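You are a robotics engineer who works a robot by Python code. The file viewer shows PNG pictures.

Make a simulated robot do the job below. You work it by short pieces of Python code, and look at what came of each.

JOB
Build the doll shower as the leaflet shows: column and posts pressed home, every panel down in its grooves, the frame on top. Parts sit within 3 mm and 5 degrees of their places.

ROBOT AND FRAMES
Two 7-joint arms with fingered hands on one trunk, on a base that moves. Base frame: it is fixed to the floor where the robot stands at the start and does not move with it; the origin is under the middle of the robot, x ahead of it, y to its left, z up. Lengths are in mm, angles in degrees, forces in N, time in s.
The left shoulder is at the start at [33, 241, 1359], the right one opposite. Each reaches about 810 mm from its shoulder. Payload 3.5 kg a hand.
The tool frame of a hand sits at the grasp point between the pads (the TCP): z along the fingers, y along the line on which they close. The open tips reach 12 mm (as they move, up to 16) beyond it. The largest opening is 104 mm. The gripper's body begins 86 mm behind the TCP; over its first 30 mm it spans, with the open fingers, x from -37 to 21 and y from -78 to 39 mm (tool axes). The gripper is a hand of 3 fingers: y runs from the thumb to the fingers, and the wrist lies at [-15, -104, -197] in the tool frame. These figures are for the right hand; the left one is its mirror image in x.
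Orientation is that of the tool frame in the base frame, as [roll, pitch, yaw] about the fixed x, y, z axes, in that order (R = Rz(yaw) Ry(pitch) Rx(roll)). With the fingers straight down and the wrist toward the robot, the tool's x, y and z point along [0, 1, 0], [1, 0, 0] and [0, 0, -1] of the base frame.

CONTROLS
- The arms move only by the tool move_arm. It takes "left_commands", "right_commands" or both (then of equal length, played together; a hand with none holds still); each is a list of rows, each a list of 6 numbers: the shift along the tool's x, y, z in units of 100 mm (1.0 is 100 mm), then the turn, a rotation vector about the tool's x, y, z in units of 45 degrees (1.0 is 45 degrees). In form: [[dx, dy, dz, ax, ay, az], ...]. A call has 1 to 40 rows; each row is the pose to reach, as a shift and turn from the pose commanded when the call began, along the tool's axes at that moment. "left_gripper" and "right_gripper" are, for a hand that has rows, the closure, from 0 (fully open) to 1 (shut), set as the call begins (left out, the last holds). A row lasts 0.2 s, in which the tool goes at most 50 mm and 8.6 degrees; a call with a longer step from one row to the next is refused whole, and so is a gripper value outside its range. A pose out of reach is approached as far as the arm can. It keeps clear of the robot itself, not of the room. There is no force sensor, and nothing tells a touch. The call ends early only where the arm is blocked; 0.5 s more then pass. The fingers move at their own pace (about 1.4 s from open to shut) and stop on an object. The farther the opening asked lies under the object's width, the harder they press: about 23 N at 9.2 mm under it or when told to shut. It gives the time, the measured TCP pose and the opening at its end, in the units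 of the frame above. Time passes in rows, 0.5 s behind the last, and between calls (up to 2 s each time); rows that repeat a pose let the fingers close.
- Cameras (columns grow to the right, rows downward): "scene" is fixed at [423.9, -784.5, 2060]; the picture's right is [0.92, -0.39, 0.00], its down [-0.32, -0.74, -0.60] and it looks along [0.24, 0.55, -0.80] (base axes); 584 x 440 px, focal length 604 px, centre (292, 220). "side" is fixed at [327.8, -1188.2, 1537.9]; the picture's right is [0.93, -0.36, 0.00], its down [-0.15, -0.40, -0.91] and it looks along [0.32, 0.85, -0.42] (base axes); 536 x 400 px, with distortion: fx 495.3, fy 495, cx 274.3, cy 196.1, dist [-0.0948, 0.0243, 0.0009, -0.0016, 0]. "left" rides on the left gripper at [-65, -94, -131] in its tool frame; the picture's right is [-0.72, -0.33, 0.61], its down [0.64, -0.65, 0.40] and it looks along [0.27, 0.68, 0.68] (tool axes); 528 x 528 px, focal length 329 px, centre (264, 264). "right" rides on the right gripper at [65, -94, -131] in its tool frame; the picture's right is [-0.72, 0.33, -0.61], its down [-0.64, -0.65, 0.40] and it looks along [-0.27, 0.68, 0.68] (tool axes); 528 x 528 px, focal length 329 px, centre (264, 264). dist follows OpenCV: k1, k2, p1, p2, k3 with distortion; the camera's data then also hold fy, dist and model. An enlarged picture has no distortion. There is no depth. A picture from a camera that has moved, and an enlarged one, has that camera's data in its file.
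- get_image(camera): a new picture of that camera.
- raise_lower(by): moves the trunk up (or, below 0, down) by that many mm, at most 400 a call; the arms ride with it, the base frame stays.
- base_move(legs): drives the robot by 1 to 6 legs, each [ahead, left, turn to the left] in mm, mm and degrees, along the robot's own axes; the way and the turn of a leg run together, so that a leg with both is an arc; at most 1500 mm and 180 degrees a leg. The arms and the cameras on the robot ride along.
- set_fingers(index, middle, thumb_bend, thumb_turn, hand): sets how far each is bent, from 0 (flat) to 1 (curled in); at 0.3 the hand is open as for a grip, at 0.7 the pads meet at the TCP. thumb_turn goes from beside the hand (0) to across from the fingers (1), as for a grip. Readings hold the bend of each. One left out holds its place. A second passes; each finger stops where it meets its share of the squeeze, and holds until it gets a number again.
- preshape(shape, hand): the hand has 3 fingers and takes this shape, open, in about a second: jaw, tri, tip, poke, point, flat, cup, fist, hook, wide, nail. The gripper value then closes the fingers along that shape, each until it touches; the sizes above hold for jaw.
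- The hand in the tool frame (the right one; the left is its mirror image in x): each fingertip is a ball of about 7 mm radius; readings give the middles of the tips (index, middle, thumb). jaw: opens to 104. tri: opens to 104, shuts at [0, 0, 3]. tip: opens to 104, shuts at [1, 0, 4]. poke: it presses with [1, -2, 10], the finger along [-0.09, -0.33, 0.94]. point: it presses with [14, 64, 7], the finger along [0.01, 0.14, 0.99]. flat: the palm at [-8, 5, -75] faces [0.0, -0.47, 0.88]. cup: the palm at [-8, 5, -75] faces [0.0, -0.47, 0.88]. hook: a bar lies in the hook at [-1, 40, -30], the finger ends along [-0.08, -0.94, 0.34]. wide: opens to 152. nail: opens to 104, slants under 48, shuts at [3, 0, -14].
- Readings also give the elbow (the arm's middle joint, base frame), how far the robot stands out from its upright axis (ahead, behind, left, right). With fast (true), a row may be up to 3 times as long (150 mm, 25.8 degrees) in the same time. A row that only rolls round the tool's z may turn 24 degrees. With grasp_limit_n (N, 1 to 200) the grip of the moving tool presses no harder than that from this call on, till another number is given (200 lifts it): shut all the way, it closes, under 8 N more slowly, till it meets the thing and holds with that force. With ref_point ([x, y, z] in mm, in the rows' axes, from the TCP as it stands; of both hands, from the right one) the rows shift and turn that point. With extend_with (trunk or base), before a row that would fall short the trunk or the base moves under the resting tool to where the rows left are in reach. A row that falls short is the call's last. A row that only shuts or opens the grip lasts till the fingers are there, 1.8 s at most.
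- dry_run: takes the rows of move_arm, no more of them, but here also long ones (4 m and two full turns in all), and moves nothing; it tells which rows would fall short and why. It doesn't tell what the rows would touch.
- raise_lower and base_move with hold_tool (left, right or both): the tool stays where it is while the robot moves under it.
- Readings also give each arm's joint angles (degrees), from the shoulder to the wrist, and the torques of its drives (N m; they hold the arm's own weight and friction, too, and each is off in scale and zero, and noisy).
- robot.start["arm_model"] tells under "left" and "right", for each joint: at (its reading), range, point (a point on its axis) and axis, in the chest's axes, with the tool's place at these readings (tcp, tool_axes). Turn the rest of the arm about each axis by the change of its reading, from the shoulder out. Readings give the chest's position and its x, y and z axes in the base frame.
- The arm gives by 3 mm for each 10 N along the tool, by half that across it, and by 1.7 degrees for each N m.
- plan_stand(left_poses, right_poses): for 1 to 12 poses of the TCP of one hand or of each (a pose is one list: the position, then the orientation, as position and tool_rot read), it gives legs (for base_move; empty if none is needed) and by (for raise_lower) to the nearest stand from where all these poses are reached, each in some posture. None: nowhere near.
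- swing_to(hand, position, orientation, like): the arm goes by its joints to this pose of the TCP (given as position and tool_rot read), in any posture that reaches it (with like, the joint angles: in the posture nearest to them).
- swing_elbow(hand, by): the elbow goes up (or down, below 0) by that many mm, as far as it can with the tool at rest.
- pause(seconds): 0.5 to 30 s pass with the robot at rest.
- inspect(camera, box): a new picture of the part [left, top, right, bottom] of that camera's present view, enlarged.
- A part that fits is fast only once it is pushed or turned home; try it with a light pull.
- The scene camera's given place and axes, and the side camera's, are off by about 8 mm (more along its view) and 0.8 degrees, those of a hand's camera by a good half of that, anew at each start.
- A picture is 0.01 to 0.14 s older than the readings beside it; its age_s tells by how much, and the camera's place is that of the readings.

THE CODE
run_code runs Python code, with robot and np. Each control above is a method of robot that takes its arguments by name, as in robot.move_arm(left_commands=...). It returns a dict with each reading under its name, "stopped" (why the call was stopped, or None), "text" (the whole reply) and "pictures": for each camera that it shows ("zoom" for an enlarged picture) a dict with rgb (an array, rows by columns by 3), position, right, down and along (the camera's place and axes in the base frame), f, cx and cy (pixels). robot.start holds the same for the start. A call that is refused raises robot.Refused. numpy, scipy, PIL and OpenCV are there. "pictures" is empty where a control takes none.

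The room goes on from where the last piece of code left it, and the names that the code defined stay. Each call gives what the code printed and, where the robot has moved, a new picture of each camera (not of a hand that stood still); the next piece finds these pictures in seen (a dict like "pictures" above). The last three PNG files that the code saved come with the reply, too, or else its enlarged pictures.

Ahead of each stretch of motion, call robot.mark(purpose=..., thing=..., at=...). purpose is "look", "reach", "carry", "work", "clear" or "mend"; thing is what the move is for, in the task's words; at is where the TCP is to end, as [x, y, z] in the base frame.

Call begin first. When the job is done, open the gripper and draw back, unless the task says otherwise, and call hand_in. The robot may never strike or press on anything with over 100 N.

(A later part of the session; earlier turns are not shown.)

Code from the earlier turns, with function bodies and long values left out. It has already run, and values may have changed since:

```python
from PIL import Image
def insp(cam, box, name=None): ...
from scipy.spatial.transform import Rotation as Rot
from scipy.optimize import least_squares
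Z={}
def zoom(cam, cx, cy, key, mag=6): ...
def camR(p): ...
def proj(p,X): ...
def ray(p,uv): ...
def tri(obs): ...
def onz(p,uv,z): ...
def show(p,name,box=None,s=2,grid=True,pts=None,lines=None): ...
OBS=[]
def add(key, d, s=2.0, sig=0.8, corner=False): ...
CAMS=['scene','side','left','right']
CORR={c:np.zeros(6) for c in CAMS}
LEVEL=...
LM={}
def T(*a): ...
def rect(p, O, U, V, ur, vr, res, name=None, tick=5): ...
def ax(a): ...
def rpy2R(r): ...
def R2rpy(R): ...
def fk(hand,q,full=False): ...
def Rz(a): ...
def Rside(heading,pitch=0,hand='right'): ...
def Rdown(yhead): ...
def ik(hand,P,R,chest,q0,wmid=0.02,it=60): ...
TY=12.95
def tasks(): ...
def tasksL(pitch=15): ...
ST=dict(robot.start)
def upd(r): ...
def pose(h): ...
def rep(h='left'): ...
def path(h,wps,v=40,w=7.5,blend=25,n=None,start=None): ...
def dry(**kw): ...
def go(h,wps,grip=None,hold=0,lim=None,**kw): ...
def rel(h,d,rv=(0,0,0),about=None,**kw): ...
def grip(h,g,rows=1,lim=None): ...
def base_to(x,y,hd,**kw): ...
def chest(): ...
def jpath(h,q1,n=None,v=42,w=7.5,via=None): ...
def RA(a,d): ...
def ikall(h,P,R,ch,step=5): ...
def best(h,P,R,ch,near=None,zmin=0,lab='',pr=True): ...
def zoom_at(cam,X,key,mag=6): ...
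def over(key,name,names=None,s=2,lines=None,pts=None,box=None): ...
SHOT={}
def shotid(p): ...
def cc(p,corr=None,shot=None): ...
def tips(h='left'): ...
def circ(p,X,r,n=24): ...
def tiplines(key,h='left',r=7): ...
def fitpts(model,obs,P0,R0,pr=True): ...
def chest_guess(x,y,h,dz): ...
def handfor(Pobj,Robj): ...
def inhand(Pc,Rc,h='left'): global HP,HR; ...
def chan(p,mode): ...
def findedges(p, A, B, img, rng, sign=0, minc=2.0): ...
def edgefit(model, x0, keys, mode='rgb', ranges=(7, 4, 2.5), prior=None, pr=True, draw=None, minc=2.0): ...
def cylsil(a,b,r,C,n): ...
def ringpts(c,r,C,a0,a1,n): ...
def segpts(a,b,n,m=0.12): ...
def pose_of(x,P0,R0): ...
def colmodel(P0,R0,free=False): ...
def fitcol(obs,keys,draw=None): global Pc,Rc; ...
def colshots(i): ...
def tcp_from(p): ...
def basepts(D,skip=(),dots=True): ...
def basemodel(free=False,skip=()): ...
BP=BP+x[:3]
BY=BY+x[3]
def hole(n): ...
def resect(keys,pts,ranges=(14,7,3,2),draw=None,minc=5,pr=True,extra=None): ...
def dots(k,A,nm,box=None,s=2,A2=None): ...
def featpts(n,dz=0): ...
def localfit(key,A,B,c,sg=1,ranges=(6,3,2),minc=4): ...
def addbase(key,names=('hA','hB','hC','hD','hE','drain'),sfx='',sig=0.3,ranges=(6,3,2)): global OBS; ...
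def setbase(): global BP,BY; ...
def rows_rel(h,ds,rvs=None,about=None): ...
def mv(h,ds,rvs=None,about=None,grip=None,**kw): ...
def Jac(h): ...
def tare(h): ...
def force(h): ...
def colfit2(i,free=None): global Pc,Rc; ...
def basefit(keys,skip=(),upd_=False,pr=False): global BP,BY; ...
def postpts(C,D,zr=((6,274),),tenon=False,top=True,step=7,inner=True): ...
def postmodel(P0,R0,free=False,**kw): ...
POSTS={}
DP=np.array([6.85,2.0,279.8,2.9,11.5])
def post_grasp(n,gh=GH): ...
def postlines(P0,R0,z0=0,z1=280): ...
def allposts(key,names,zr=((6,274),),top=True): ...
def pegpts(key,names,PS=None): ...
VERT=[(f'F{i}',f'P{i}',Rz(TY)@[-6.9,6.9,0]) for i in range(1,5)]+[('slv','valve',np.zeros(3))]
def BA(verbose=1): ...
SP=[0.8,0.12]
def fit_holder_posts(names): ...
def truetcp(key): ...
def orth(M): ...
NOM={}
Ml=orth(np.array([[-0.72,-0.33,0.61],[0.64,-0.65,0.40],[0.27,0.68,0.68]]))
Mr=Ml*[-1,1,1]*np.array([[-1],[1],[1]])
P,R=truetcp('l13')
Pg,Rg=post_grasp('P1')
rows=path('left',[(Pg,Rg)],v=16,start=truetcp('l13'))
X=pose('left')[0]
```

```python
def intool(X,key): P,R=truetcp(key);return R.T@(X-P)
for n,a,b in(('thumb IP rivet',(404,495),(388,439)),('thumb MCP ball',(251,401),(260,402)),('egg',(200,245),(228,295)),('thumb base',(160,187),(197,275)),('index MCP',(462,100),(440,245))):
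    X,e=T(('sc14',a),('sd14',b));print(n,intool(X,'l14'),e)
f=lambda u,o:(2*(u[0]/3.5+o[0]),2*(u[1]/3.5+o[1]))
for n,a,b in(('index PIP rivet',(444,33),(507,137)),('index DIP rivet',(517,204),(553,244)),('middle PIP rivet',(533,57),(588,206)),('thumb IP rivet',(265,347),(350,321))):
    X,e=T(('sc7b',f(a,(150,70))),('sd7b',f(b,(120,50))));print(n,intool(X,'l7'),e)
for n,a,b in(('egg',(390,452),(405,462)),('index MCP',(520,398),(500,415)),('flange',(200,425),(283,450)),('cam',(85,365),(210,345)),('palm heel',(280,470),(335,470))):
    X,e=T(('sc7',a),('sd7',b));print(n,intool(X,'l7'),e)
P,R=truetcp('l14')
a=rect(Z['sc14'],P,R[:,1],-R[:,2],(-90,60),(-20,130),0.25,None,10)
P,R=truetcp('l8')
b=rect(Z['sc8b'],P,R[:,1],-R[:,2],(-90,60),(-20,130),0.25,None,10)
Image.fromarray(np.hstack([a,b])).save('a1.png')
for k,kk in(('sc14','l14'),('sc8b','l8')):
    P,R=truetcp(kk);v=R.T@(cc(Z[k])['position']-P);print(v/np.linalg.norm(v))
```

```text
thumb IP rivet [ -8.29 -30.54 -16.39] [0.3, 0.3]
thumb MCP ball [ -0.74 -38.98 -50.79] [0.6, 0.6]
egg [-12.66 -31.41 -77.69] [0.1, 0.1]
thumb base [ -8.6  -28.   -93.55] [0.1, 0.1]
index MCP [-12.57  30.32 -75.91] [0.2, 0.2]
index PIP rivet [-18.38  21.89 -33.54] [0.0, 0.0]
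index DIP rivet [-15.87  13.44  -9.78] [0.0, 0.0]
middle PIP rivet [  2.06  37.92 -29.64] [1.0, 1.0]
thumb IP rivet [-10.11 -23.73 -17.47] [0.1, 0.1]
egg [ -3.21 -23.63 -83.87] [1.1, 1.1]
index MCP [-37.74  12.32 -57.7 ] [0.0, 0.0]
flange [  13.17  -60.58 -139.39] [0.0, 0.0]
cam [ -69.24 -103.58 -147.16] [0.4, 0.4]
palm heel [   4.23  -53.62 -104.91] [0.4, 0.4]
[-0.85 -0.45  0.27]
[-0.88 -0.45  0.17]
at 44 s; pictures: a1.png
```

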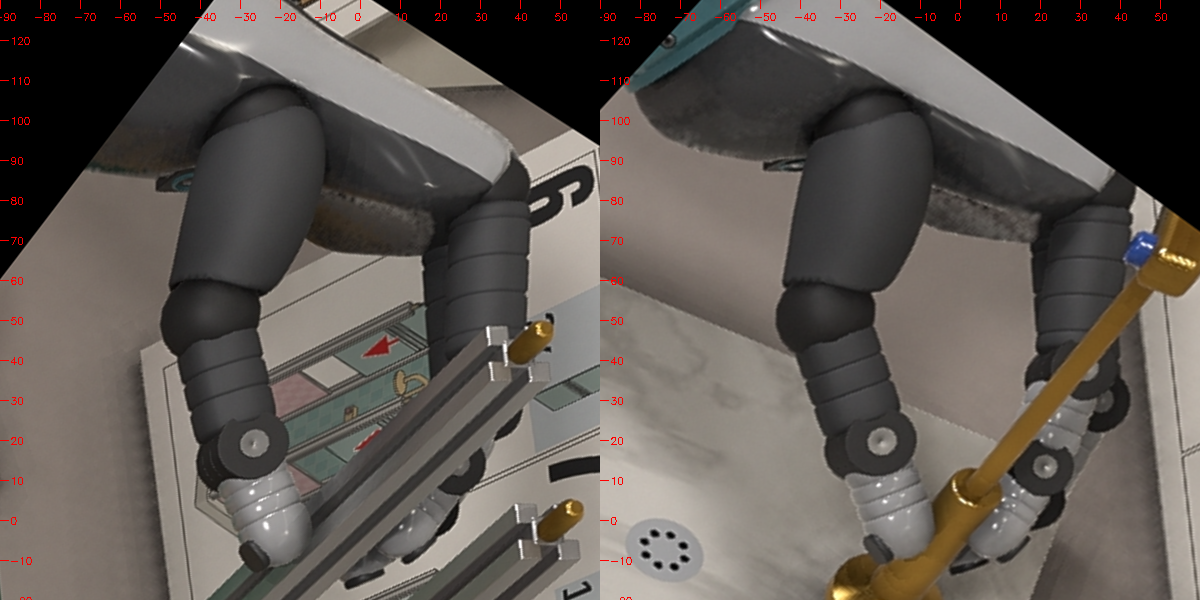

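```python
def line_rows(h,segs,start=None):
    # segs: list of (wps, kwargs); joined into one list of rows in the starting tool frame
    P0,R0=start if start is not None else pose(h);cur=(P0,R0);out=[]
    for i,(wps,kw) in enumerate(segs):
        rr=path(h,wps,start=cur,**kw);Pa,Ra=cur
        Q=[(Pa+Ra@np.array(r[:3])*100,Ra@Rot.from_rotvec(np.radians(np.array(r[3:])*45)).as_matrix()) for r in rr]
        cur=Q[-1]
        if i<len(segs)-1 and len(Q)>2: Q=Q[:-1]
        out+=[[*map(float,R0.T@(p-P0)/100),*map(float,np.degrees(Rot.from_matrix(R0.T@r).as_rotvec())/45)] for p,r in Q]
    return out
P,R=pose('left');P0,R0=POSTS['P1']
HP,HR=R.T@(P0-P),R.T@R0@Rz(-90)   # post frame turned so that its x is along the fingers
print(HP,HR)
Ph,Rh=handfor(hole('B')+[0,0,19],Rz(BY));print(Ph,R2rpy(Rh))
bu,bv=ax(BY)
wps=[(P+[-5,5,70],None),([850,20,1160],Rside(-58,10,'left')),([835,250,1168],Rside(-22,10,'left')),([832,455,1168],Rh),(Ph+bv*22+[0,0,70],Rh),(Ph+bv*20+[0,0,3],Rh),(Ph,Rh)]
rows=line_rows('left',[([(P+[0,0,18],None)],dict(v=8)),(wps,dict(v=36,w=6,blend=14))]);print(len(rows))
r=dry(left=rows)
if 'every row' in r['text']:
    robot.mark(purpose='carry',thing='post',at=(Ph-[0,0,19]).round(0).tolist())
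    upd(robot.move_arm(left_commands=rows));rep()
def postshots(i,P0,R0):
    zoom_at('scene',P0+[0,0,40],f'sc{i}b',6);zoom_at('side',P0+[0,0,40],f'sd{i}b',6)
    zoom_at('scene',P0+[0,0,230],f'sc{i}',6);zoom_at('side',P0+[0,0,230],f'sd{i}',6)
    zoom_at('left',P0+[0,0,15],f'l{i}b',4);zoom('left',360,250,f'l{i}',3);zoom_at('left',BP+[0,0,0],f'l{i}c',2.5)
P,R=pose('left');Pc,Rc=P+R@HP,R@HR
postshots(15,Pc,Rc)
for k,nm in(('sc15b','a1.png'),('sd15b','a2.png'),('l15b','a3.png')): dots(k,postmodel(Pc,Rc,tenon=True)(np.zeros(6),0,cc(Z[k]))[0],nm,A2=basemodel()(np.zeros(4),0,0)[0])
```

```text
[192.22  -4.34  36.43] [[-0.17 -0.   -0.98]
 [-0.01  1.    0.  ]
 [ 0.98  0.01 -0.17]]
[ 809.68  440.94 1014.98] [179.77  79.95 175.99]
29
dry: left hand would fall short: row 10, 11, 12, 13, 14, 15, 16, 17, 18, 19, 20, 21, 22, 23, 24, 25, 26, 27, 28, 29 (row 10: joint 3, 5 at its end (1 is at the shoulder); short by 23.0 mm and 4.0 degrees; another posture of the arm reaches the last pose; with extend_with the robot looks for a place from which the rows are in reach)
left fingertips at the last pose, as now bent (base frame): [[816.0, 449.0, 1021.0], [814.0, 449.0, 1004.0], [812.0, 423.0, 1015.0]]
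at 44 s; pictures: scene, side, a1.png, a2.png, a3.png
```

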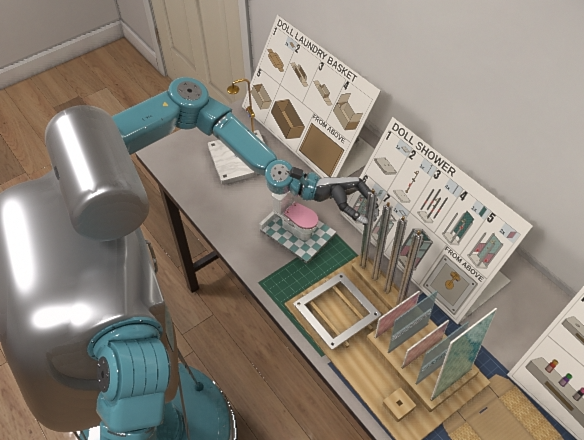

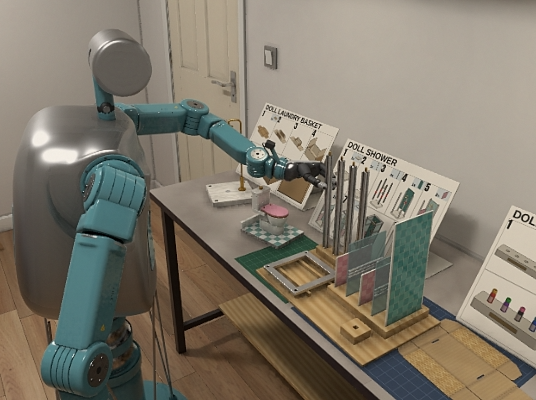

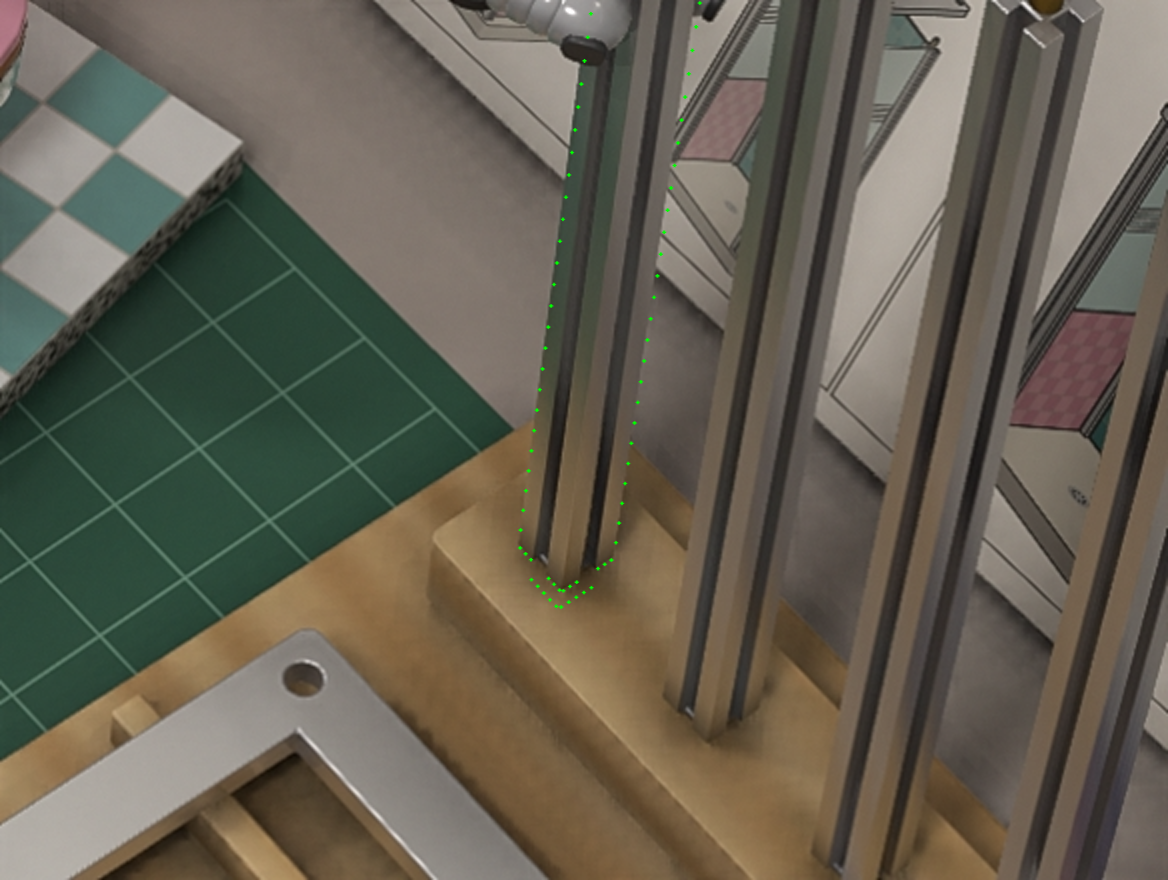

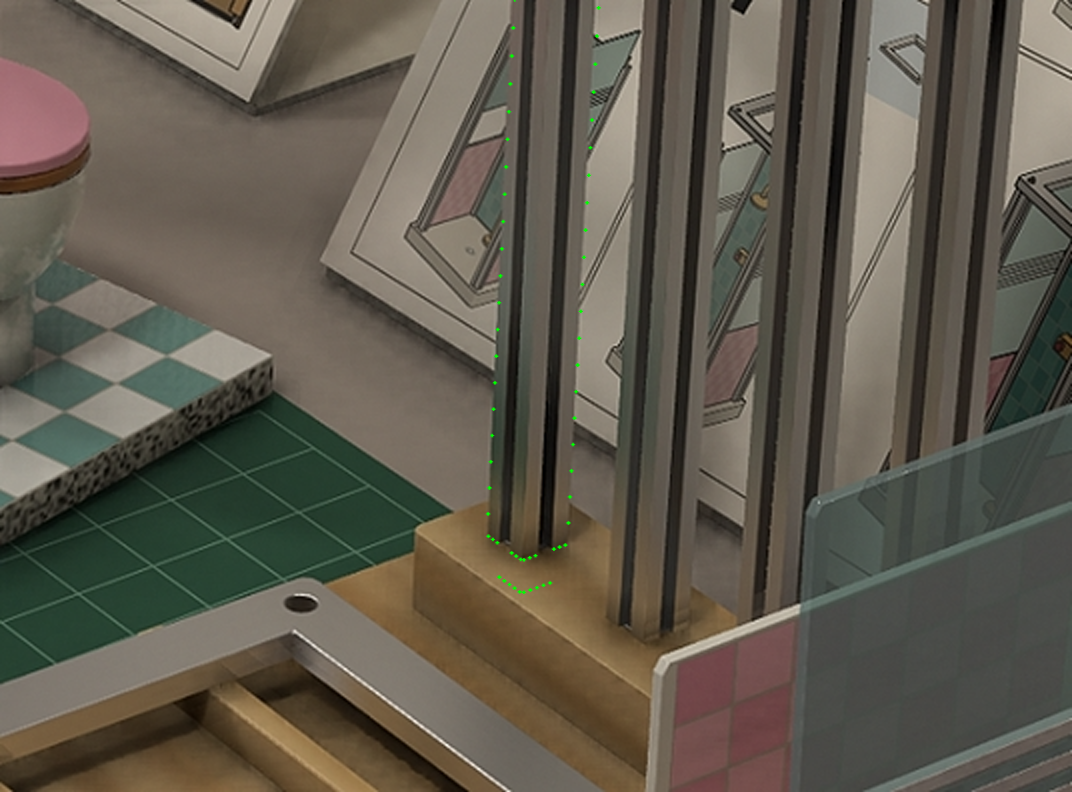

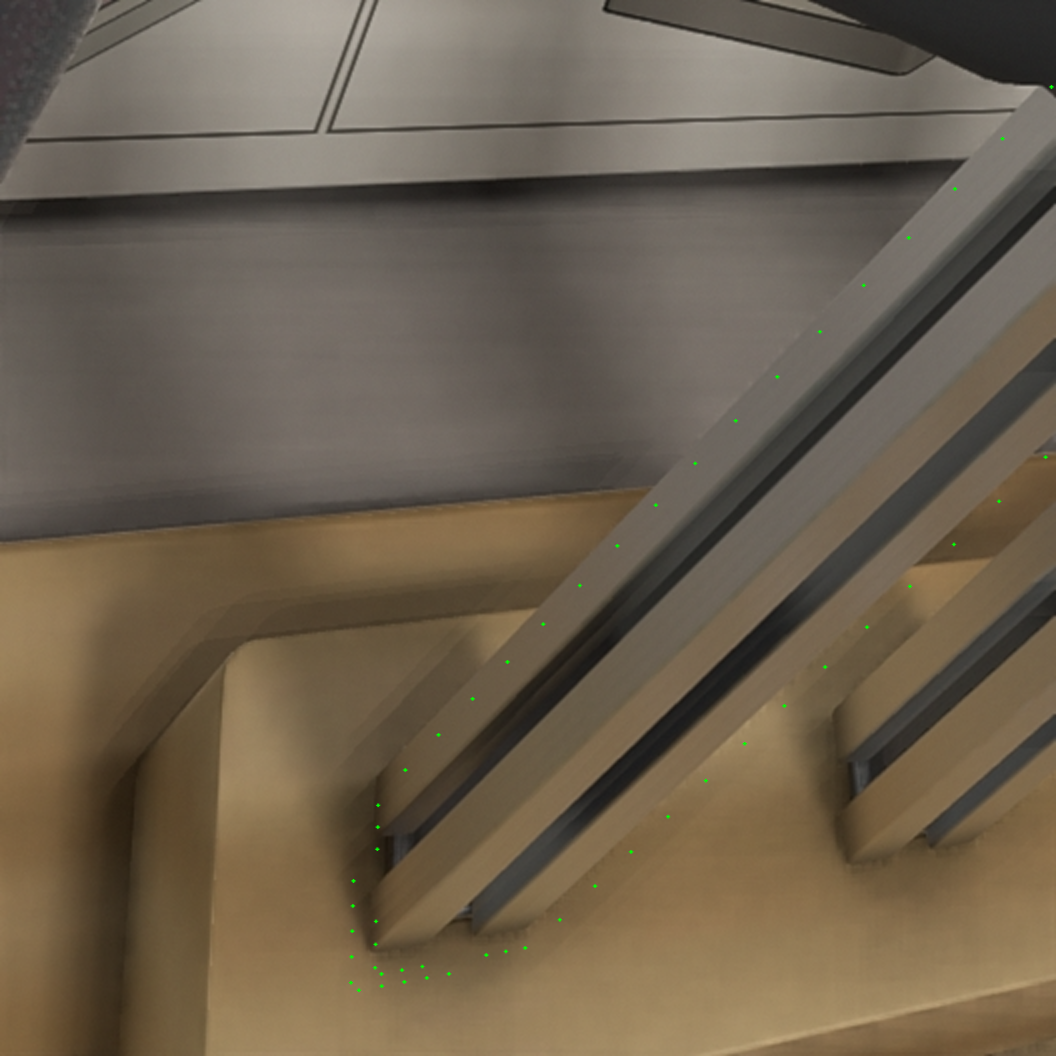

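```python
P,R=pose('left')
o=ikall('left',P,R,chest(),step=6)
for q,el,m in sorted(o,key=lambda x:(x[0][5]>0,x[1][2])):
    if el[2]<1160 and q[1]<90: print(q.round(0),el.round(0),round(m))
print()
for lab,(PP,RR) in (('up',(P+[-5,5,70],R)),('w1',wps[1]),('w2',wps[2]),('w3',wps[3]),('B',(Ph,Rh))):
    o=ikall('left',PP,RR,chest(),step=15);print(lab)
    for q,el,m in sorted(o,key=lambda x:(x[0][5]>0,x[1][2])):
        if el[2]<1160 and q[1]<90 and q[0]<130: print('  ',q.round(0),el.round(0),round(m))
```

```text
[ 36.  -7. -10.  95.  37. -48.  51.] [499. 117. 901.] 16
[ 37.  -3. -14.  95.  38. -46.  56.] [503. 137. 902.] 20
[ 36. -11.  -6.  95.  37. -51.  46.] [495.  98. 903.] 12
[ 38.   2. -18.  95.  38. -43.  61.] [508. 157. 904.] 25
[ 35. -15.  -2.  95.  36. -54.  42.] [491.  78. 907.] 8
[ 40.   6. -23.  95.  38. -40.  67.] [514. 176. 909.] 29
[ 35. -19.   3.  95.  34. -56.  37.] [489.  59. 912.] 4
[ 41.   9. -27.  95.  37. -37.  72.] [520. 194. 915.] 32
[ 44.  13. -32.  95.  36. -34.  79.] [527. 211. 924.] 36
[ 46.  17. -37.  95.  34. -32.  86.] [534. 227. 934.] 40
[ 49.  20. -42.  95.  32. -29.  93.] [541. 242. 945.] 43
[ 52.  23. -47.  95.  28. -27. 102.] [548. 256. 959.] 46
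[ 56.  26. -53.  95.  23. -25. 111.] [555. 267. 973.] 49
[ 60.  28. -59.  95.  18. -23. 121.] [563. 278. 989.] 49
[ 64.  30. -65.  95.  11. -22. 133.] [ 570.  286. 1006.] 39
[ 68.  32. -72.  95.   4. -22. 145.] [ 578.  292. 1024.] 27
[ 73.  33. -78.  95.  -4. -22. 157.] [ 585.  297. 1042.] 15
[ 78.  33. -85.  95. -11. -22. 170.] [ 591.  299. 1061.] 2
[  88.   33. -100.   95.  -24.  -25. -169.] [ 603.  297. 1100.] 3
[  93.   32. -106.   95.  -28.  -27. -159.] [ 609.  293. 1119.] 13
[  98.   31. -113.   95.  -32.  -29. -151.] [ 614.  288. 1138.] 21
[ 102.   29. -119.   95.  -34.  -32. -143.] [ 618.  280. 1156.] 28
[  36.   -7.  -10.   95. -143.   48. -129.] [499. 117. 901.] 16
[  37.   -3.  -14.   95. -142.   46. -124.] [503. 137. 902.] 20
[  36.  -11.   -6.   95. -143.   51. -134.] [495.  98. 903.] 12
[  38.    2.  -18.   95. -142.   43. -119.] [508. 157. 904.] 22
[  35.  -15.   -2.   95. -144.   54. -138.] [491.  78. 907.] 8
[  40.    6.  -23.   95. -142.   40. -113.] [514. 176. 909.] 22
[  35.  -19.    3.   95. -146.   56. -143.] [489.  59. 912.] 4
[  41.    9.  -27.   95. -143.   37. -108.] [520. 194. 915.] 21
[  44.   13.  -32.   95. -144.   34. -101.] [527. 211. 924.] 20
[  46.   17.  -37.   95. -146.   32.  -94.] [534. 227. 934.] 18
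[  49.   20.  -42.   95. -148.   29.  -87.] [541. 242. 945.] 16
[  52.   23.  -47.   95. -152.   27.  -78.] [548. 256. 959.] 12
[  56.   26.  -53.   95. -157.   25.  -69.] [555. 267. 973.] 7
[  60.   28.  -59.   95. -162.   23.  -59.] [563. 278. 989.] 2
[ 83.  33. -93.  95. 162.  23.   1.] [ 598.  299. 1081.] 2
[  88.   33. -100.   95.  156.   25.   11.] [ 603.  297. 1100.] 8
[  93.   32. -106.   95.  152.   27.   21.] [ 609.  293. 1119.] 12
[  98.   31. -113.   95.  148.   29.   29.] [ 614.  288. 1138.] 16
[ 102.   29. -119.   95.  146.   32.   37.] [ 618.  280. 1156.] 18

up
   [ 42. -11.  -6. 101.  31. -61.  56.] [521.  97. 922.] 12
   [ 44.  -0. -16. 101.  34. -54.  68.] [533. 149. 923.] 23
   [ 42. -22.   4. 101.  28. -67.  44.] [512.  45. 934.] 1
   [ 48.  10. -26. 101.  35. -47.  81.] [546. 199. 937.] 33
   [ 54.  20. -38. 101.  34. -41.  95.] [559. 243. 965.] 43
   [ 62.  28. -51. 101.  29. -34. 112.] [ 573.  278. 1003.] 43
   [ 73.  33. -67. 101.  21. -29. 132.] [ 585.  301. 1049.] 40
   [ 87.  36. -84. 101.   7. -26. 158.] [ 595.  312. 1101.] 14
   [  42.  -11.   -6.  101. -149.   61. -124.] [521.  97. 922.] 12
   [  44.   -0.  -16.  101. -146.   54. -112.] [533. 149. 923.] 18
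   [  42.  -22.    4.  101. -152.   67. -136.] [512.  45. 934.] 1
   [  48.   10.  -26.  101. -145.   47.  -99.] [546. 199. 937.] 19
   [  54.   20.  -38.  101. -146.   41.  -85.] [559. 243. 965.] 18
   [  62.   28.  -51.  101. -151.   34.  -68.] [ 573.  278. 1003.] 13
   [  73.   33.  -67.  101. -159.   29.  -48.] [ 585.  301. 1049.] 5
w1
   [ 45.  -4.  -3. 125.  16. -79.  77.] [536. 135. 927.] 19
   [ 46.   9. -11. 125.  19. -75.  91.] [541. 198. 933.] 19
   [ 45. -17.   5. 125.  12. -83.  64.] [530.  73. 937.] 6
   [ 50.  21. -19. 125.  21. -71. 104.] [545. 258. 956.] 19
   [ 56.  33. -30. 125.  22. -66. 118.] [546. 309. 993.] 19
   [ 65.  43. -44. 125.  21. -61. 132.] [ 546.  349. 1043.] 19
   [ 81.  51. -63. 125.  19. -56. 147.] [ 544.  375. 1100.] 19
   [  46.    9.  -11.  125. -161.   75.  -89.] [541. 198. 933.] 3
   [  50.   21.  -19.  125. -159.   71.  -76.] [545. 258. 956.] 5
   [  56.   33.  -30.  125. -158.   66.  -62.] [546. 309. 993.] 6
   [  65.   43.  -44.  125. -159.   61.  -48.] [ 546.  349. 1043.] 5
   [  81.   51.  -63.  125. -161.   56.  -33.] [ 544.  375. 1100.] 3
w2
   [ 42.  12.  10. 133.  -0. -85.  88.] [522. 223. 923.] 11
   [ 45.  -1.  17. 133.  -4. -85.  74.] [538. 159. 927.] 11
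   [ 40.  25.   4. 133.   3. -85. 102.] [505. 286. 936.] 11
   [ 50. -14.  25. 133.  -7. -83.  60.] [551.  97. 947.] 9
   [ 40.  38.  -3. 133.   7. -84. 117.] [487. 342. 966.] 11
   [ 43.  51. -12. 133.  10. -82. 131.] [ 471.  389. 1010.] 11
   [ 51.  64. -26. 133.  12. -79. 145.] [ 456.  423. 1065.] 11
   [ 75.  74. -55. 133.  14. -75. 159.] [ 444.  442. 1127.] 11
w3
   [ 44.  21.  29. 116.   2. -74.  82.] [519. 280. 944.] 28
   [ 38.  32.  24. 116.   5. -74.  96.] [484. 328. 951.] 28
   [ 51.  11.  36. 116.  -2. -74.  68.] [553. 231. 953.] 28
   [ 33.  44.  18. 116.   8. -72. 109.] [450. 373. 972.] 28
   [ 59.   1.  44. 116.  -5. -73.  55.] [583. 185. 977.] 24
   [ 28.  55.  14. 116.  11. -70. 123.] [ 419.  410. 1008.] 28
   [ 68.  -7.  53. 116.  -9. -72.  41.] [ 608.  144. 1015.] 16
   [ 22.  68.  10. 116.  13. -67. 137.] [ 394.  439. 1055.] 28
   [ 79. -13.  63. 116. -11. -70.  27.] [ 625.  113. 1063.] 10
   [ 16.  80.   7. 116.  14. -64. 151.] [ 376.  456. 1109.] 21
   [ 91. -18.  75. 116. -13. -67.  13.] [ 633.   92. 1119.] 5
B
   [ 19.  12.  33. 118.   1. -50.  88.] [410. 234. 872.] 26
   [ 26.   2.  40. 118.   5. -50.  70.] [446. 185. 874.] 25
   [ 12.  22.  26. 118.  -3. -50. 105.] [379. 285. 884.] 26
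   [ 35.  -7.  49. 118.   9. -52.  54.] [485. 142. 891.] 16
   [  7.  34.  20. 118.  -7. -51. 122.] [356. 334. 910.] 26
   [ 45. -14.  60. 118.  12. -54.  37.] [524. 107. 922.] 9
   [  2.  46.  15. 118. -10. -53. 139.] [342. 379. 949.] 26
   [ 57. -19.  72. 118.  13. -57.  22.] [561.  83. 963.] 4
   [ -2.  58.  10. 118. -13. -56. 155.] [337. 416. 997.] 17
   [ 70. -22.  85. 118.  14. -60.   7.] [ 593.   71. 1014.] 1
   [ -6.  70.   4. 118. -14. -59. 170.] [ 343.  443. 1051.] 2
   [ 83. -22.  98. 118.  14. -64.  -8.] [ 617.   72. 1069.] 1
   [ 96. -18. 111. 118.  13. -67. -22.] [ 633.   87. 1126.] 5
at 44 s; pictures: none, as the robot has not moved
```

```python
ch=chest()
def fkw(h,q,ch):
    P,R,pts,axs=fk(h,q,True);return ch[1]@P+ch[0],ch[1]@R,pts@ch[1].T+ch[0]
def simswing(q0,q1,n=21):
    out=[]
    for t in np.linspace(0,1,n):
        P,R,pts=fkw('left',q0+(q1-q0)*t,ch);Rp=R@HR
        out.append((P,P+R@HP+Rp@[0,0,-11],np.degrees(np.arccos(Rp[2,2])),pts[3]))
    return out
qn=np.array(ST['left_joint angles'])
for Sp,hd in (([870,-70,1130],-77),([860,-60,1130],-90),([850,-50,1130],-100),([830,-60,1080],-90),([820,-80,1080],-100)):
    o=[x for x in ikall('left',Sp,Rside(hd,10,'left'),ch,step=3) if x[0][5]>0 and x[0][4]>60]
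    x=min(o,key=lambda x:np.linalg.norm(x[0]-qn));print('S',Sp,hd,x[0].round(0),x[1].round(0))
    res=[]
    for Ep,he in (([850,0,1165],-80),([850,20,1165],-60),([840,100,1165],-50),([835,250,1168],-22)):
        oo=[y for y in ikall('left',Ep,Rside(he,10,'left'),ch,step=8) if y[0][5]<0 and y[2]>12 and y[0][6]>0]
        for y in oo:
            s=simswing(x[0],y[0],11);res.append((max(a[2] for a in s),min(a[1][2] for a in s),Ep,he,y[0].round(0),y[1].round(0)))
    for r_ in sorted(res,key=lambda a:a[0])[:2]: print('    tilt %.0f low %.0f'%r_[:2],*r_[2:])
```

```text
S [870, -70, 1130] -77 [ 126.   35. -126.  108.  163.   27.   34.] [ 580.  313. 1258.]
    tilt 7 low 924 [850, 0, 1165] -80 [ 114.   55. -103.  112.   26.  -14.  157.] [ 532.  389. 1200.]
    tilt 7 low 924 [850, 20, 1165] -60 [ 58.  36. -32. 124.  25. -63. 119.] [ 547.  323. 1007.]
S [860, -60, 1130] -90 [ 110.   44. -105.  100.  163.    3.   17.] [ 575.  347. 1190.]
    tilt 3 low 924 [850, 0, 1165] -80 [ 92.  55. -75. 112.  51. -22. 122.] [ 537.  388. 1138.]
    tilt 3 low 924 [850, 0, 1165] -80 [ 82.  53. -62. 112.  56. -28. 112.] [ 539.  381. 1108.]
S [850, -50, 1130] -100 [ 134.   30. -145.   93.   76.   34.  122.] [ 577.  294. 1288.]
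    tilt 4 low 907 [850, 0, 1165] -80 [ 62.  39. -33. 112.  58. -45.  93.] [ 547.  337. 1026.]
    tilt 4 low 906 [850, 0, 1165] -80 [ 58.  34. -26. 112.  57. -51.  89.] [ 550.  315. 1004.]
S [830, -60, 1080] -90 [ 100.   47. -102.  107.  157.    8.   15.] [ 566.  360. 1153.]
    tilt 3 low 874 [850, 0, 1165] -80 [103.  56. -89. 112.  42. -17. 136.] [ 534.  391. 1169.]
    tilt 3 low 874 [850, 0, 1165] -80 [ 92.  55. -75. 112.  51. -22. 122.] [ 537.  388. 1138.]
S [820, -80, 1080] -100 [ 124.   33. -137.  100.   88.   27.  101.] [ 589.  305. 1248.]
    tilt 3 low 874 [850, 0, 1165] -80 [ 62.  39. -33. 112.  58. -45.  93.] [ 547.  337. 1026.]
    tilt 3 low 874 [850, 0, 1165] -80 [ 67.  45. -41. 112.  58. -39.  99.] [ 545.  356. 1051.]
at 44 s; pictures: none, as the robot has not moved
```

```python
P,R=pose('left')
rows=line_rows('left',[([(P+[0,0,18],None)],dict(v=8)),([(P+[-5,5,60],None),([858,-62,1135],Rside(-86,10,'left'))],dict(v=30,w=5,blend=14))]);print(len(rows))
r=dry(left=rows)
if 'every row' in r['text']:
    robot.mark(purpose='carry',thing='post',at=(Ph-[0,0,19]).round(0).tolist())
    upd(robot.move_arm(left_commands=rows));rep()
    ch=chest();qn=np.array(ST['left_joint angles']);res=[]
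    for Ep,he in (([850,20,1165],-60),([840,100,1165],-50),([835,180,1168],-35)):
        oo=[y for y in ikall('left',Ep,Rside(he,10,'left'),ch,step=8) if y[0][5]<0 and y[2]>10 and y[0][6]>0 and y[1][2]<1030 and y[0][1]>5]
        for y in oo:
            s=simswing(qn,y[0],11);print('tilt %.0f low %.0f'%(max(a[2] for a in s),min(a[1][2] for a in s)),Ep,he,y[0].round(0),y[1].round(0),[a[1].round(0).tolist() for a in s[2:9:3]])
P,R=pose('left');Pc,Rc=P+R@HP,R@HR
postshots(16,Pc,Rc)
for k,nm in(('sc16b','a1.png'),('sd16b','a2.png')): dots(k,postmodel(Pc,Rc,tenon=True)(np.zeros(6),0,cc(Z[k]))[0],nm)
```

```text
11
dry: every row is in reach
left fingertips at the last pose, as now bent (base frame): [[867.0, -67.0, 1140.0], [866.0, -65.0, 1123.0], [840.0, -67.0, 1134.0]]
t 46.5 left [859.8, -62.7, 1135.4] [-179.3, 80.0, 94.5] w 5.9 
  q [120.1, 41.5, -117.6, 104.0, 147.4, 12.0, 40.4] tq [13.38, -0.69, 7.8, -1.05, -0.18, 0.83, -0.05] elbow [571.0, 337.2, 1230.0] 
  tips [[-3.3, 6.7, 4.2], [9.9, 7.1, 4.8], [0.8, -14.4, 2.7]] base [258.5, -81.6, -0.5] chest [319.3, -81.8, 1159.5] [0.1674, -0.0009, 0.9859]
code58:9: RuntimeWarning: invalid value encountered in arccos
  out.append((P,P+R@HP+Rp@[0,0,-11],np.degrees(np.arccos(Rp[2,2])),pts[3]))
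tilt nan low 928 [850, 20, 1165] -60 [ 48.  11. -11. 124.  22. -75.  91.] [546. 208. 939.] [[742.0, -163.0, 931.0], [711.0, -200.0, 963.0], [810.0, -121.0, 1003.0]]
tilt nan low 928 [850, 20, 1165] -60 [ 49.  17. -15. 124.  24. -72.  98.] [547. 240. 950.] [[746.0, -155.0, 928.0], [712.0, -180.0, 949.0], [802.0, -108.0, 982.0]]
tilt nan low 927 [850, 20, 1165] -60 [ 51.  24. -20. 124.  25. -69. 105.] [548. 270. 965.] [[749.0, -146.0, 927.0], [713.0, -161.0, 937.0], [796.0, -94.0, 964.0]]
tilt nan low 924 [850, 20, 1165] -60 [ 54.  30. -26. 124.  25. -66. 112.] [548. 298. 984.] [[753.0, -137.0, 925.0], [715.0, -142.0, 927.0], [790.0, -80.0, 949.0]]
tilt nan low 919 [850, 20, 1165] -60 [ 58.  36. -32. 124.  25. -63. 119.] [ 547.  323. 1007.] [[757.0, -128.0, 924.0], [717.0, -124.0, 919.0], [786.0, -65.0, 936.0]]
tilt nan low 929 [840, 100, 1165] -50 [ 44.  11.  -0. 131.  20. -81.  88.] [530. 217. 927.] [[733.0, -168.0, 938.0], [713.0, -195.0, 986.0], [825.0, -75.0, 1026.0]]
tilt nan low 929 [840, 100, 1165] -50 [ 44.  18.  -4. 131.  21. -78.  95.] [526. 250. 935.] [[736.0, -159.0, 935.0], [712.0, -175.0, 968.0], [815.0, -64.0, 1001.0]]
tilt nan low 929 [840, 100, 1165] -50 [ 45.  25.  -8. 131.  22. -75. 102.] [522. 283. 948.] [[739.0, -151.0, 932.0], [711.0, -156.0, 952.0], [805.0, -51.0, 979.0]]
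tilt nan low 929 [840, 100, 1165] -50 [ 46.  32. -13. 131.  23. -72. 109.] [518. 313. 965.] [[742.0, -142.0, 930.0], [710.0, -137.0, 940.0], [797.0, -38.0, 960.0]]
tilt nan low 928 [840, 100, 1165] -50 [ 48.  39. -18. 131.  24. -69. 117.] [513. 340. 986.] [[745.0, -133.0, 928.0], [711.0, -118.0, 929.0], [789.0, -23.0, 945.0]]
tilt nan low 920 [840, 100, 1165] -50 [ 52.  46. -24. 131.  24. -66. 124.] [ 509.  364. 1011.] [[749.0, -124.0, 927.0], [711.0, -99.0, 920.0], [783.0, -9.0, 932.0]]
at 46 s; pictures: scene, left, side, a1.png, a2.png
```

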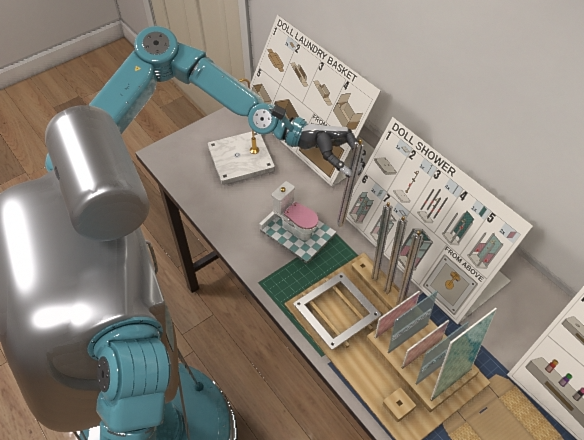

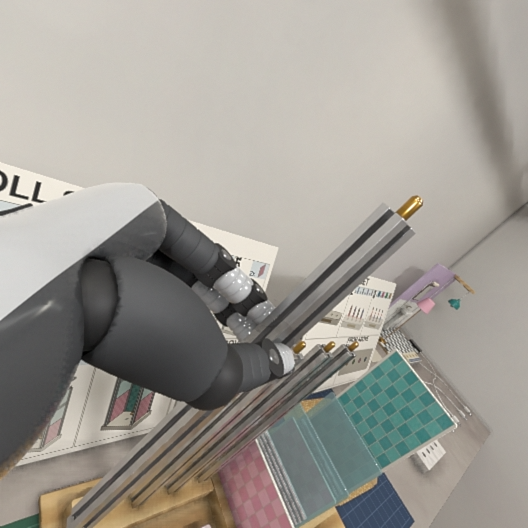

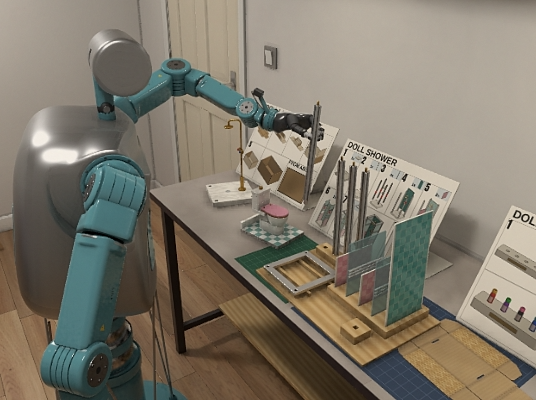

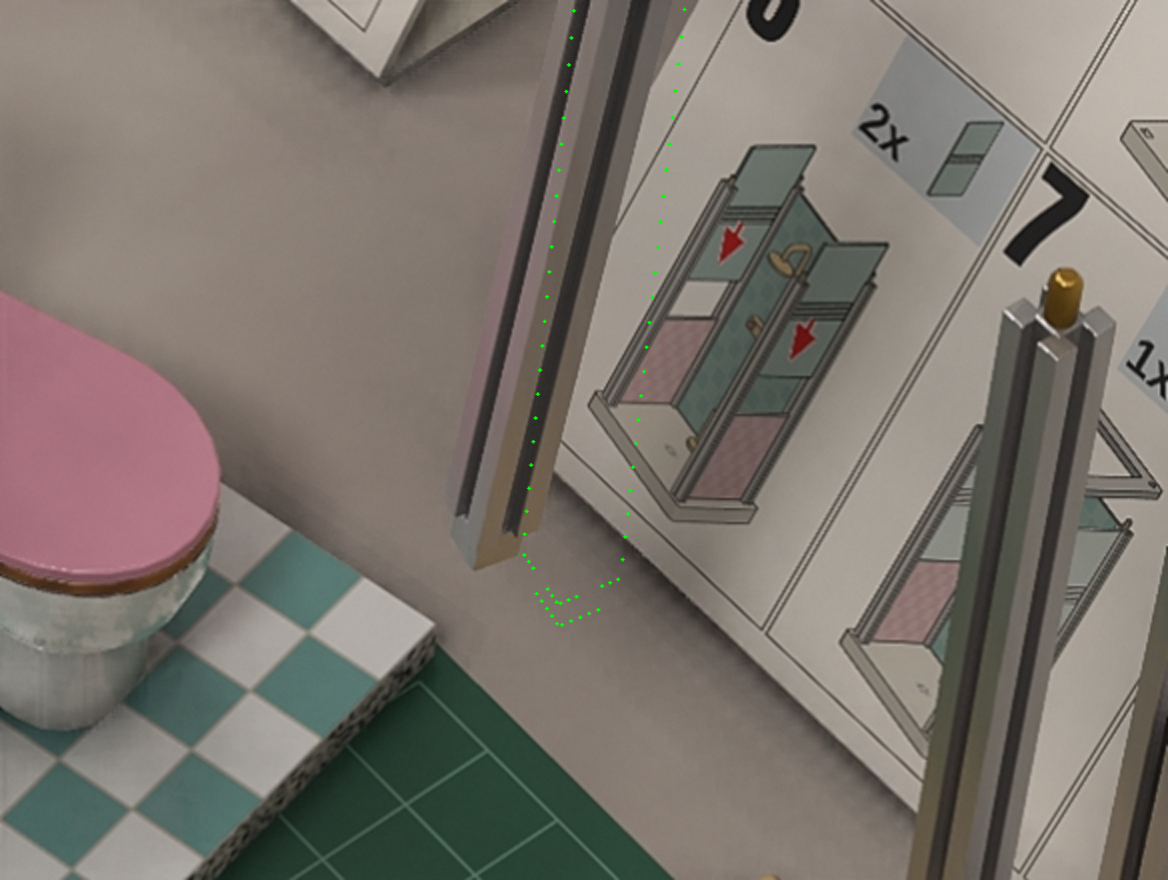

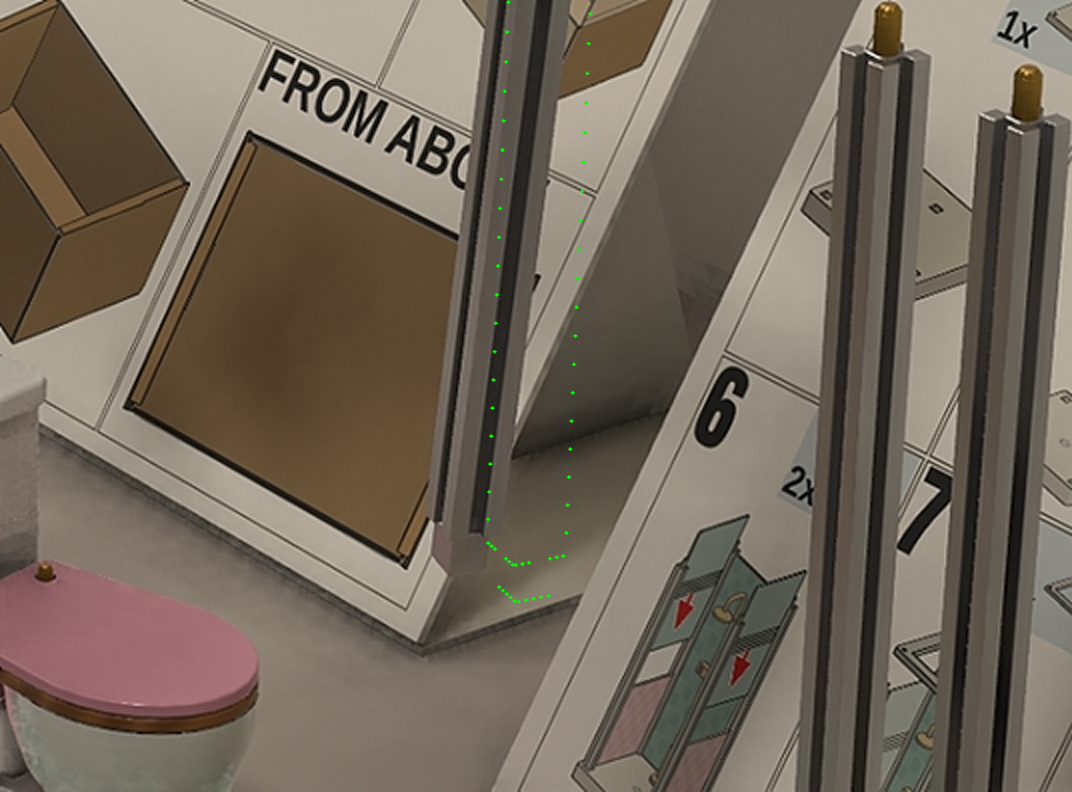

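```python
show(Z['sc16'],'a1.png');show(Z['sd16'],'a2.png');zoom('left',330,290,'l16',2.2);over('l16','a3.png',lines=tiplines('l16'));
```

```text
at 46 s; pictures: a1.png, a2.png, a3.png
```

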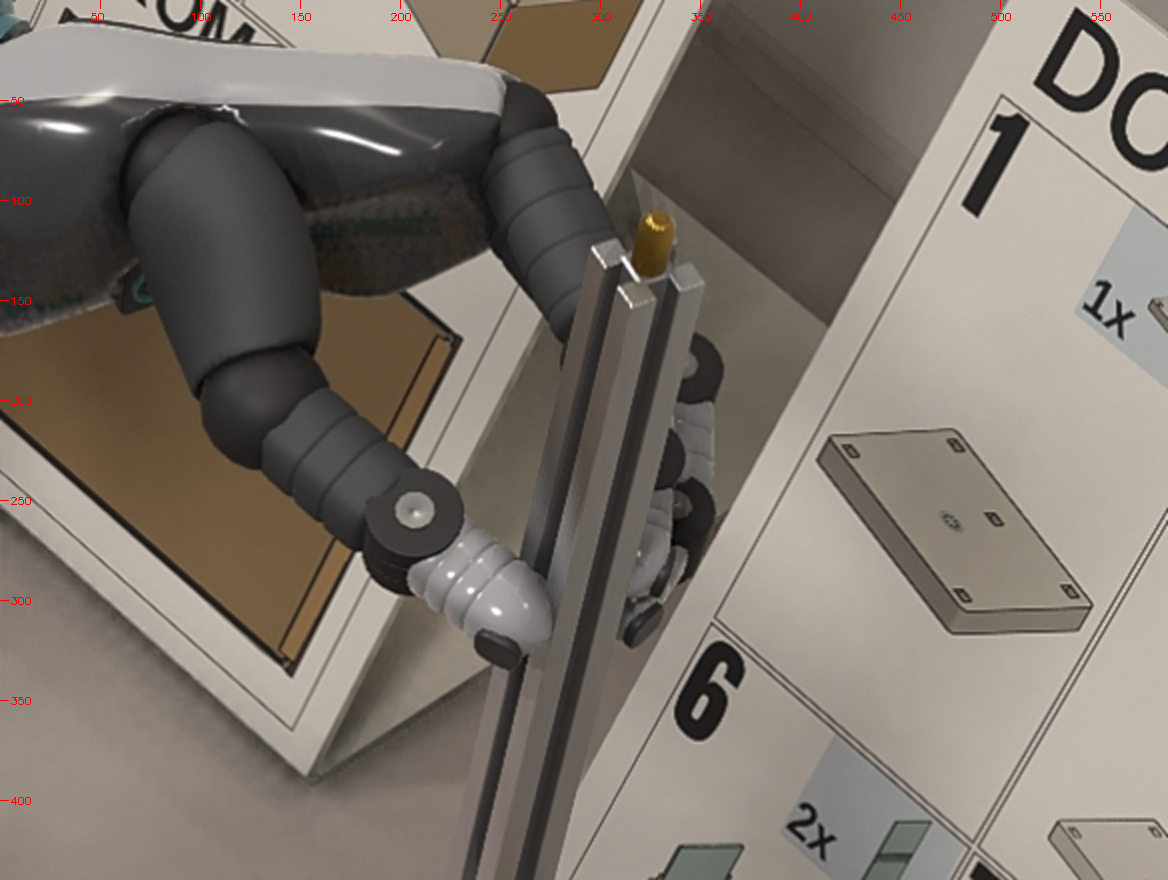

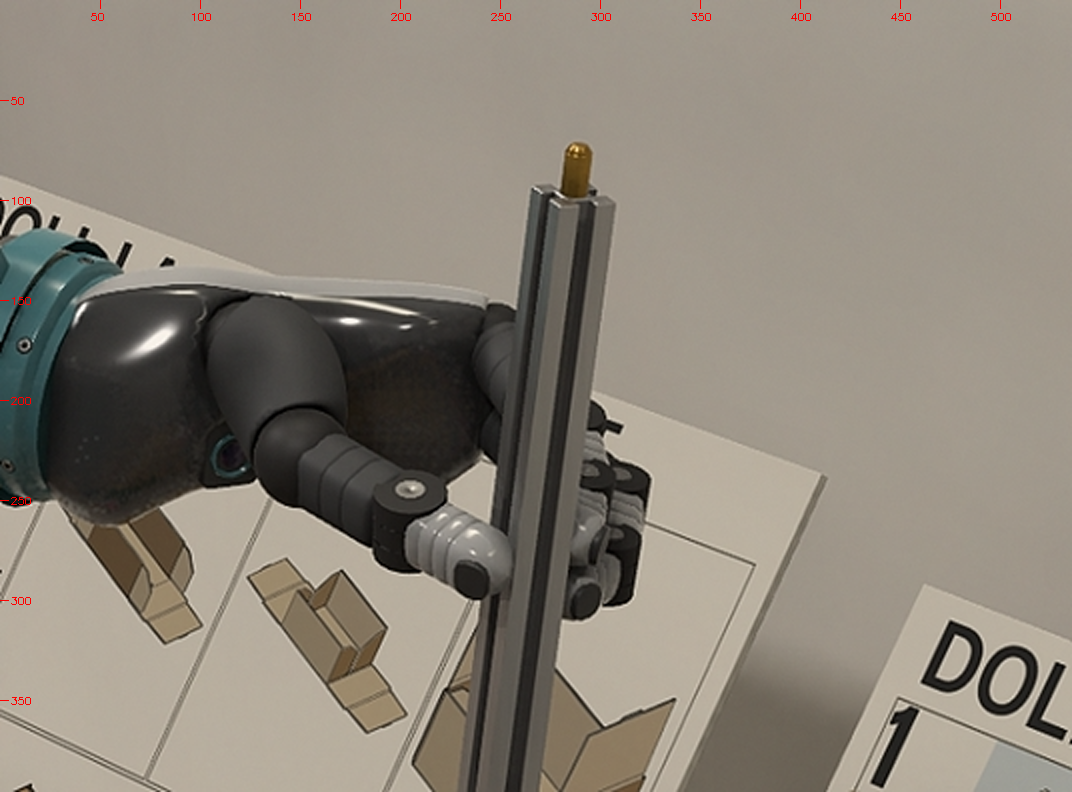

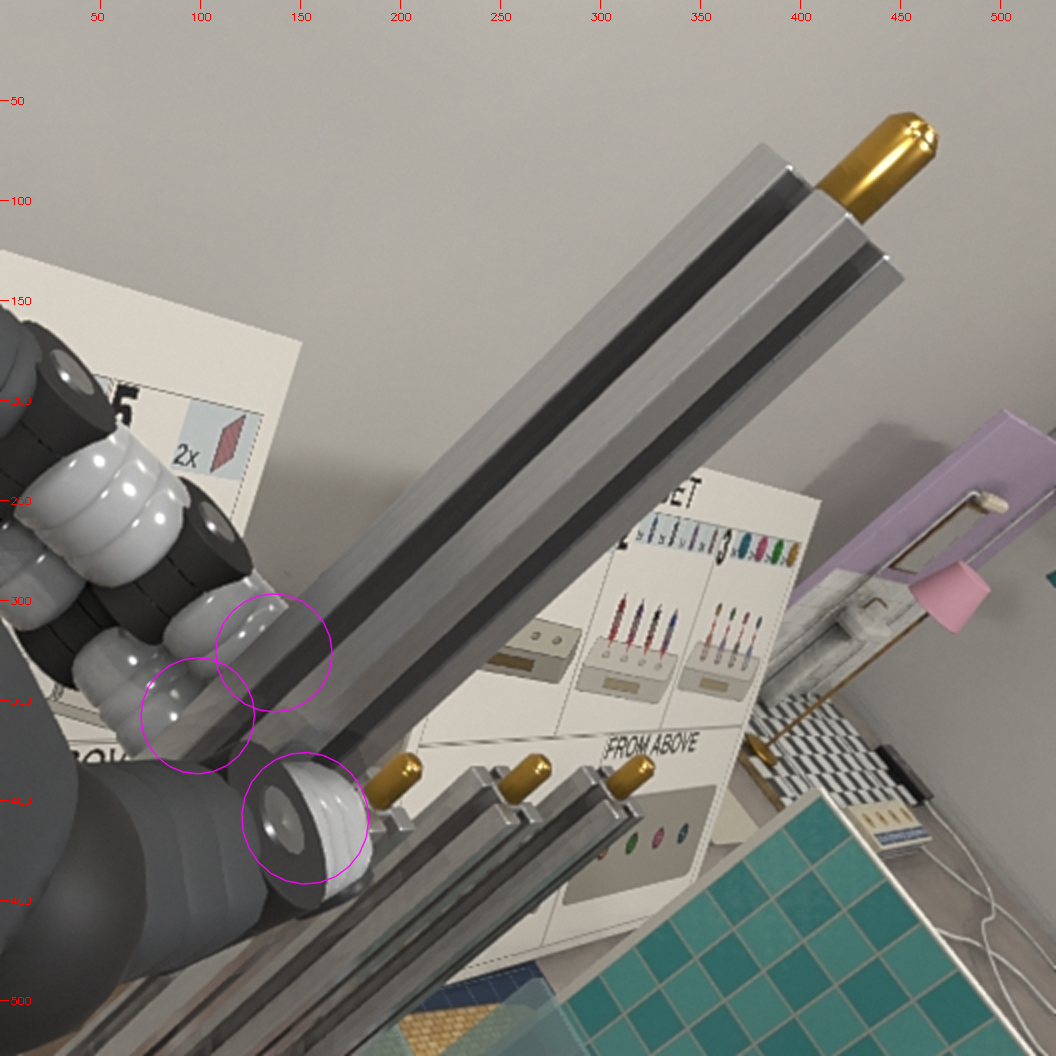

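```python
MP=dict(peg=[0,0,288.4],a=[6.9,-6.9,279.8],b=[-6.9,-6.9,279.8],c=[6.9,6.9,279.8],d=[-6.9,6.9,279.8],t=[4.9,-4.9,-11])
Pc,Rc=fitpts(MP,dict(sc16=dict(peg=(657,228),a=(639,306),b=(590,252),c=(705,282)),sd16=dict(peg=(579,156),a=(559,203),b=(533,188),c=(615,200)),l16=dict(peg=(909,140),d=(765,143),a=(905,279)),sc16b=dict(t=(477,570)),sd16b=dict(t=(449,575))),Pc,Rc)
print(Pc,R2rpy(Rc))
DT=[4.7,11.0]
def postpts(C,D,zr=((6,274),),tenon=False,top=True,step=7):
    h,g,Ln=D[:3];L=[];tw,tl=(D[5:7] if len(D)>5 else DT)
    def sil(h):
        cs=np.array([(-h,-h),(h,-h),(h,h),(-h,h)]);d=-C[:2]
        ang=[np.arctan2(d[0]*(c-C[:2])[1]-d[1]*(c-C[:2])[0],d@(c-C[:2])) for c in cs]
        return np.sign(cs[np.argmin(ang)]),np.sign(cs[np.argmax(ang)])
    faces=[n for n in (np.array([1,0]),np.array([-1,0]),np.array([0,1]),np.array([0,-1])) if n@C[:2]>7+0.12*np.linalg.norm(C[:2])]
    for a,b in zr:
        n=max(2,int((b-a)/step))
        for c in sil(7): L.append(segpts([*(c*h),a],[*(c*h),b],n,0))
    if tenon:
        for c in sil(5): L.append(segpts([*(c*tw),-7],[*(c*tw),-10],3,0))
        for n in faces:
            t=np.array([-n[1],n[0]])
            L.append(segpts([*(n*tw-t*4),-tl],[*(n*tw+t*4),-tl],6,0))
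    if top:
        L.append(cylsil([0,0,Ln+4],[0,0,Ln+8],D[3],C,3))
        for n in faces:
            t=np.array([-n[1],n[0]])
            for s in(-1,1): L.append(segpts([*(n*h+s*t*3),Ln],[*(n*h+s*t*6),Ln],2,0))
    return np.concatenate([l[0] for l in L]),np.concatenate([l[1] for l in L])
def postmodel(P0,R0,free=False,**kw):
    def m(x,k,p):
        P,R=pose_of(x,P0,R0);C=R0.T@(p['position']-P0);kk=dict(kw)
        if isinstance(kk.get('zr'),dict): kk['zr']=kk['zr'][p['cam']]
        A,B=postpts(C,np.r_[DP,np.array(DT)+x[6:8]] if free else DP,**kk)
        return A@R.T+P,B@R.T+P,0
    return m
ZR=dict(scene=((6,170),(215,274)),side=((6,170),(215,274)),left=((4,70),(215,274)))
m=postmodel(Pc,Rc,True,tenon=True,zr=ZR)
x=edgefit(m,np.zeros(8),['sc16','sd16','sc16b','sd16b'],ranges=(5,3,2));print(x)
for k,nm in(('sc16b','a1.png'),('sd16b','a2.png')): dots(k,m(x,k,cc(Z[k]))[0],nm,box=[170,180,330,320],s=6)
Pc,Rc=pose_of(x,Pc,Rc);print(Pc,R2rpy(Rc),Rc[:,2]);inhand(Pc,Rc)
dots('l16b',m(x,k,cc(Z['l16b']))[0],'a3.png');
```

```text
res mm [-0.1 -0.1 -1.1  0.  -0.  -1.2  0.3 -0.5 -0.   0.9  0.5  1.8 -0.4  0.3  0.5  1.5 -0.2  0.6  0.2 -0.7  1.3 -0.4 -0.4 -0.2  0.3  0.5]
[847.4  -46.83 938.97] [ -2.12   5.57 -86.14]
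   sc16 n 43 of 94 med|r| 0.04 inl 0.98
   sd16 n 39 of 94 med|r| 0.05 inl 0.92
   sc16b n 51 of 94 med|r| 0.07 inl 0.98
   sd16b n 47 of 94 med|r| 0.05 inl 0.98
[-0.96 -1.33  0.77 -0.06  0.19 -1.6   0.23 -0.47]
[846.44 -48.17 939.74] [ -2.31   5.52 -87.76] [ 0.04 -0.09  0.99]
in tool [195.38 -11.95  18.82] [-1.    0.04 -0.08] [-0.08 -0.03  1.  ]
  tip in part [  0.42  11.56 199.76] 11.6
  tip in part [ -0.03  12.42 186.57] 12.4
  tip in part [ -0.83  -9.43 195.04] 9.5
at 46 s; pictures: a1.png, a2.png, a3.png
```

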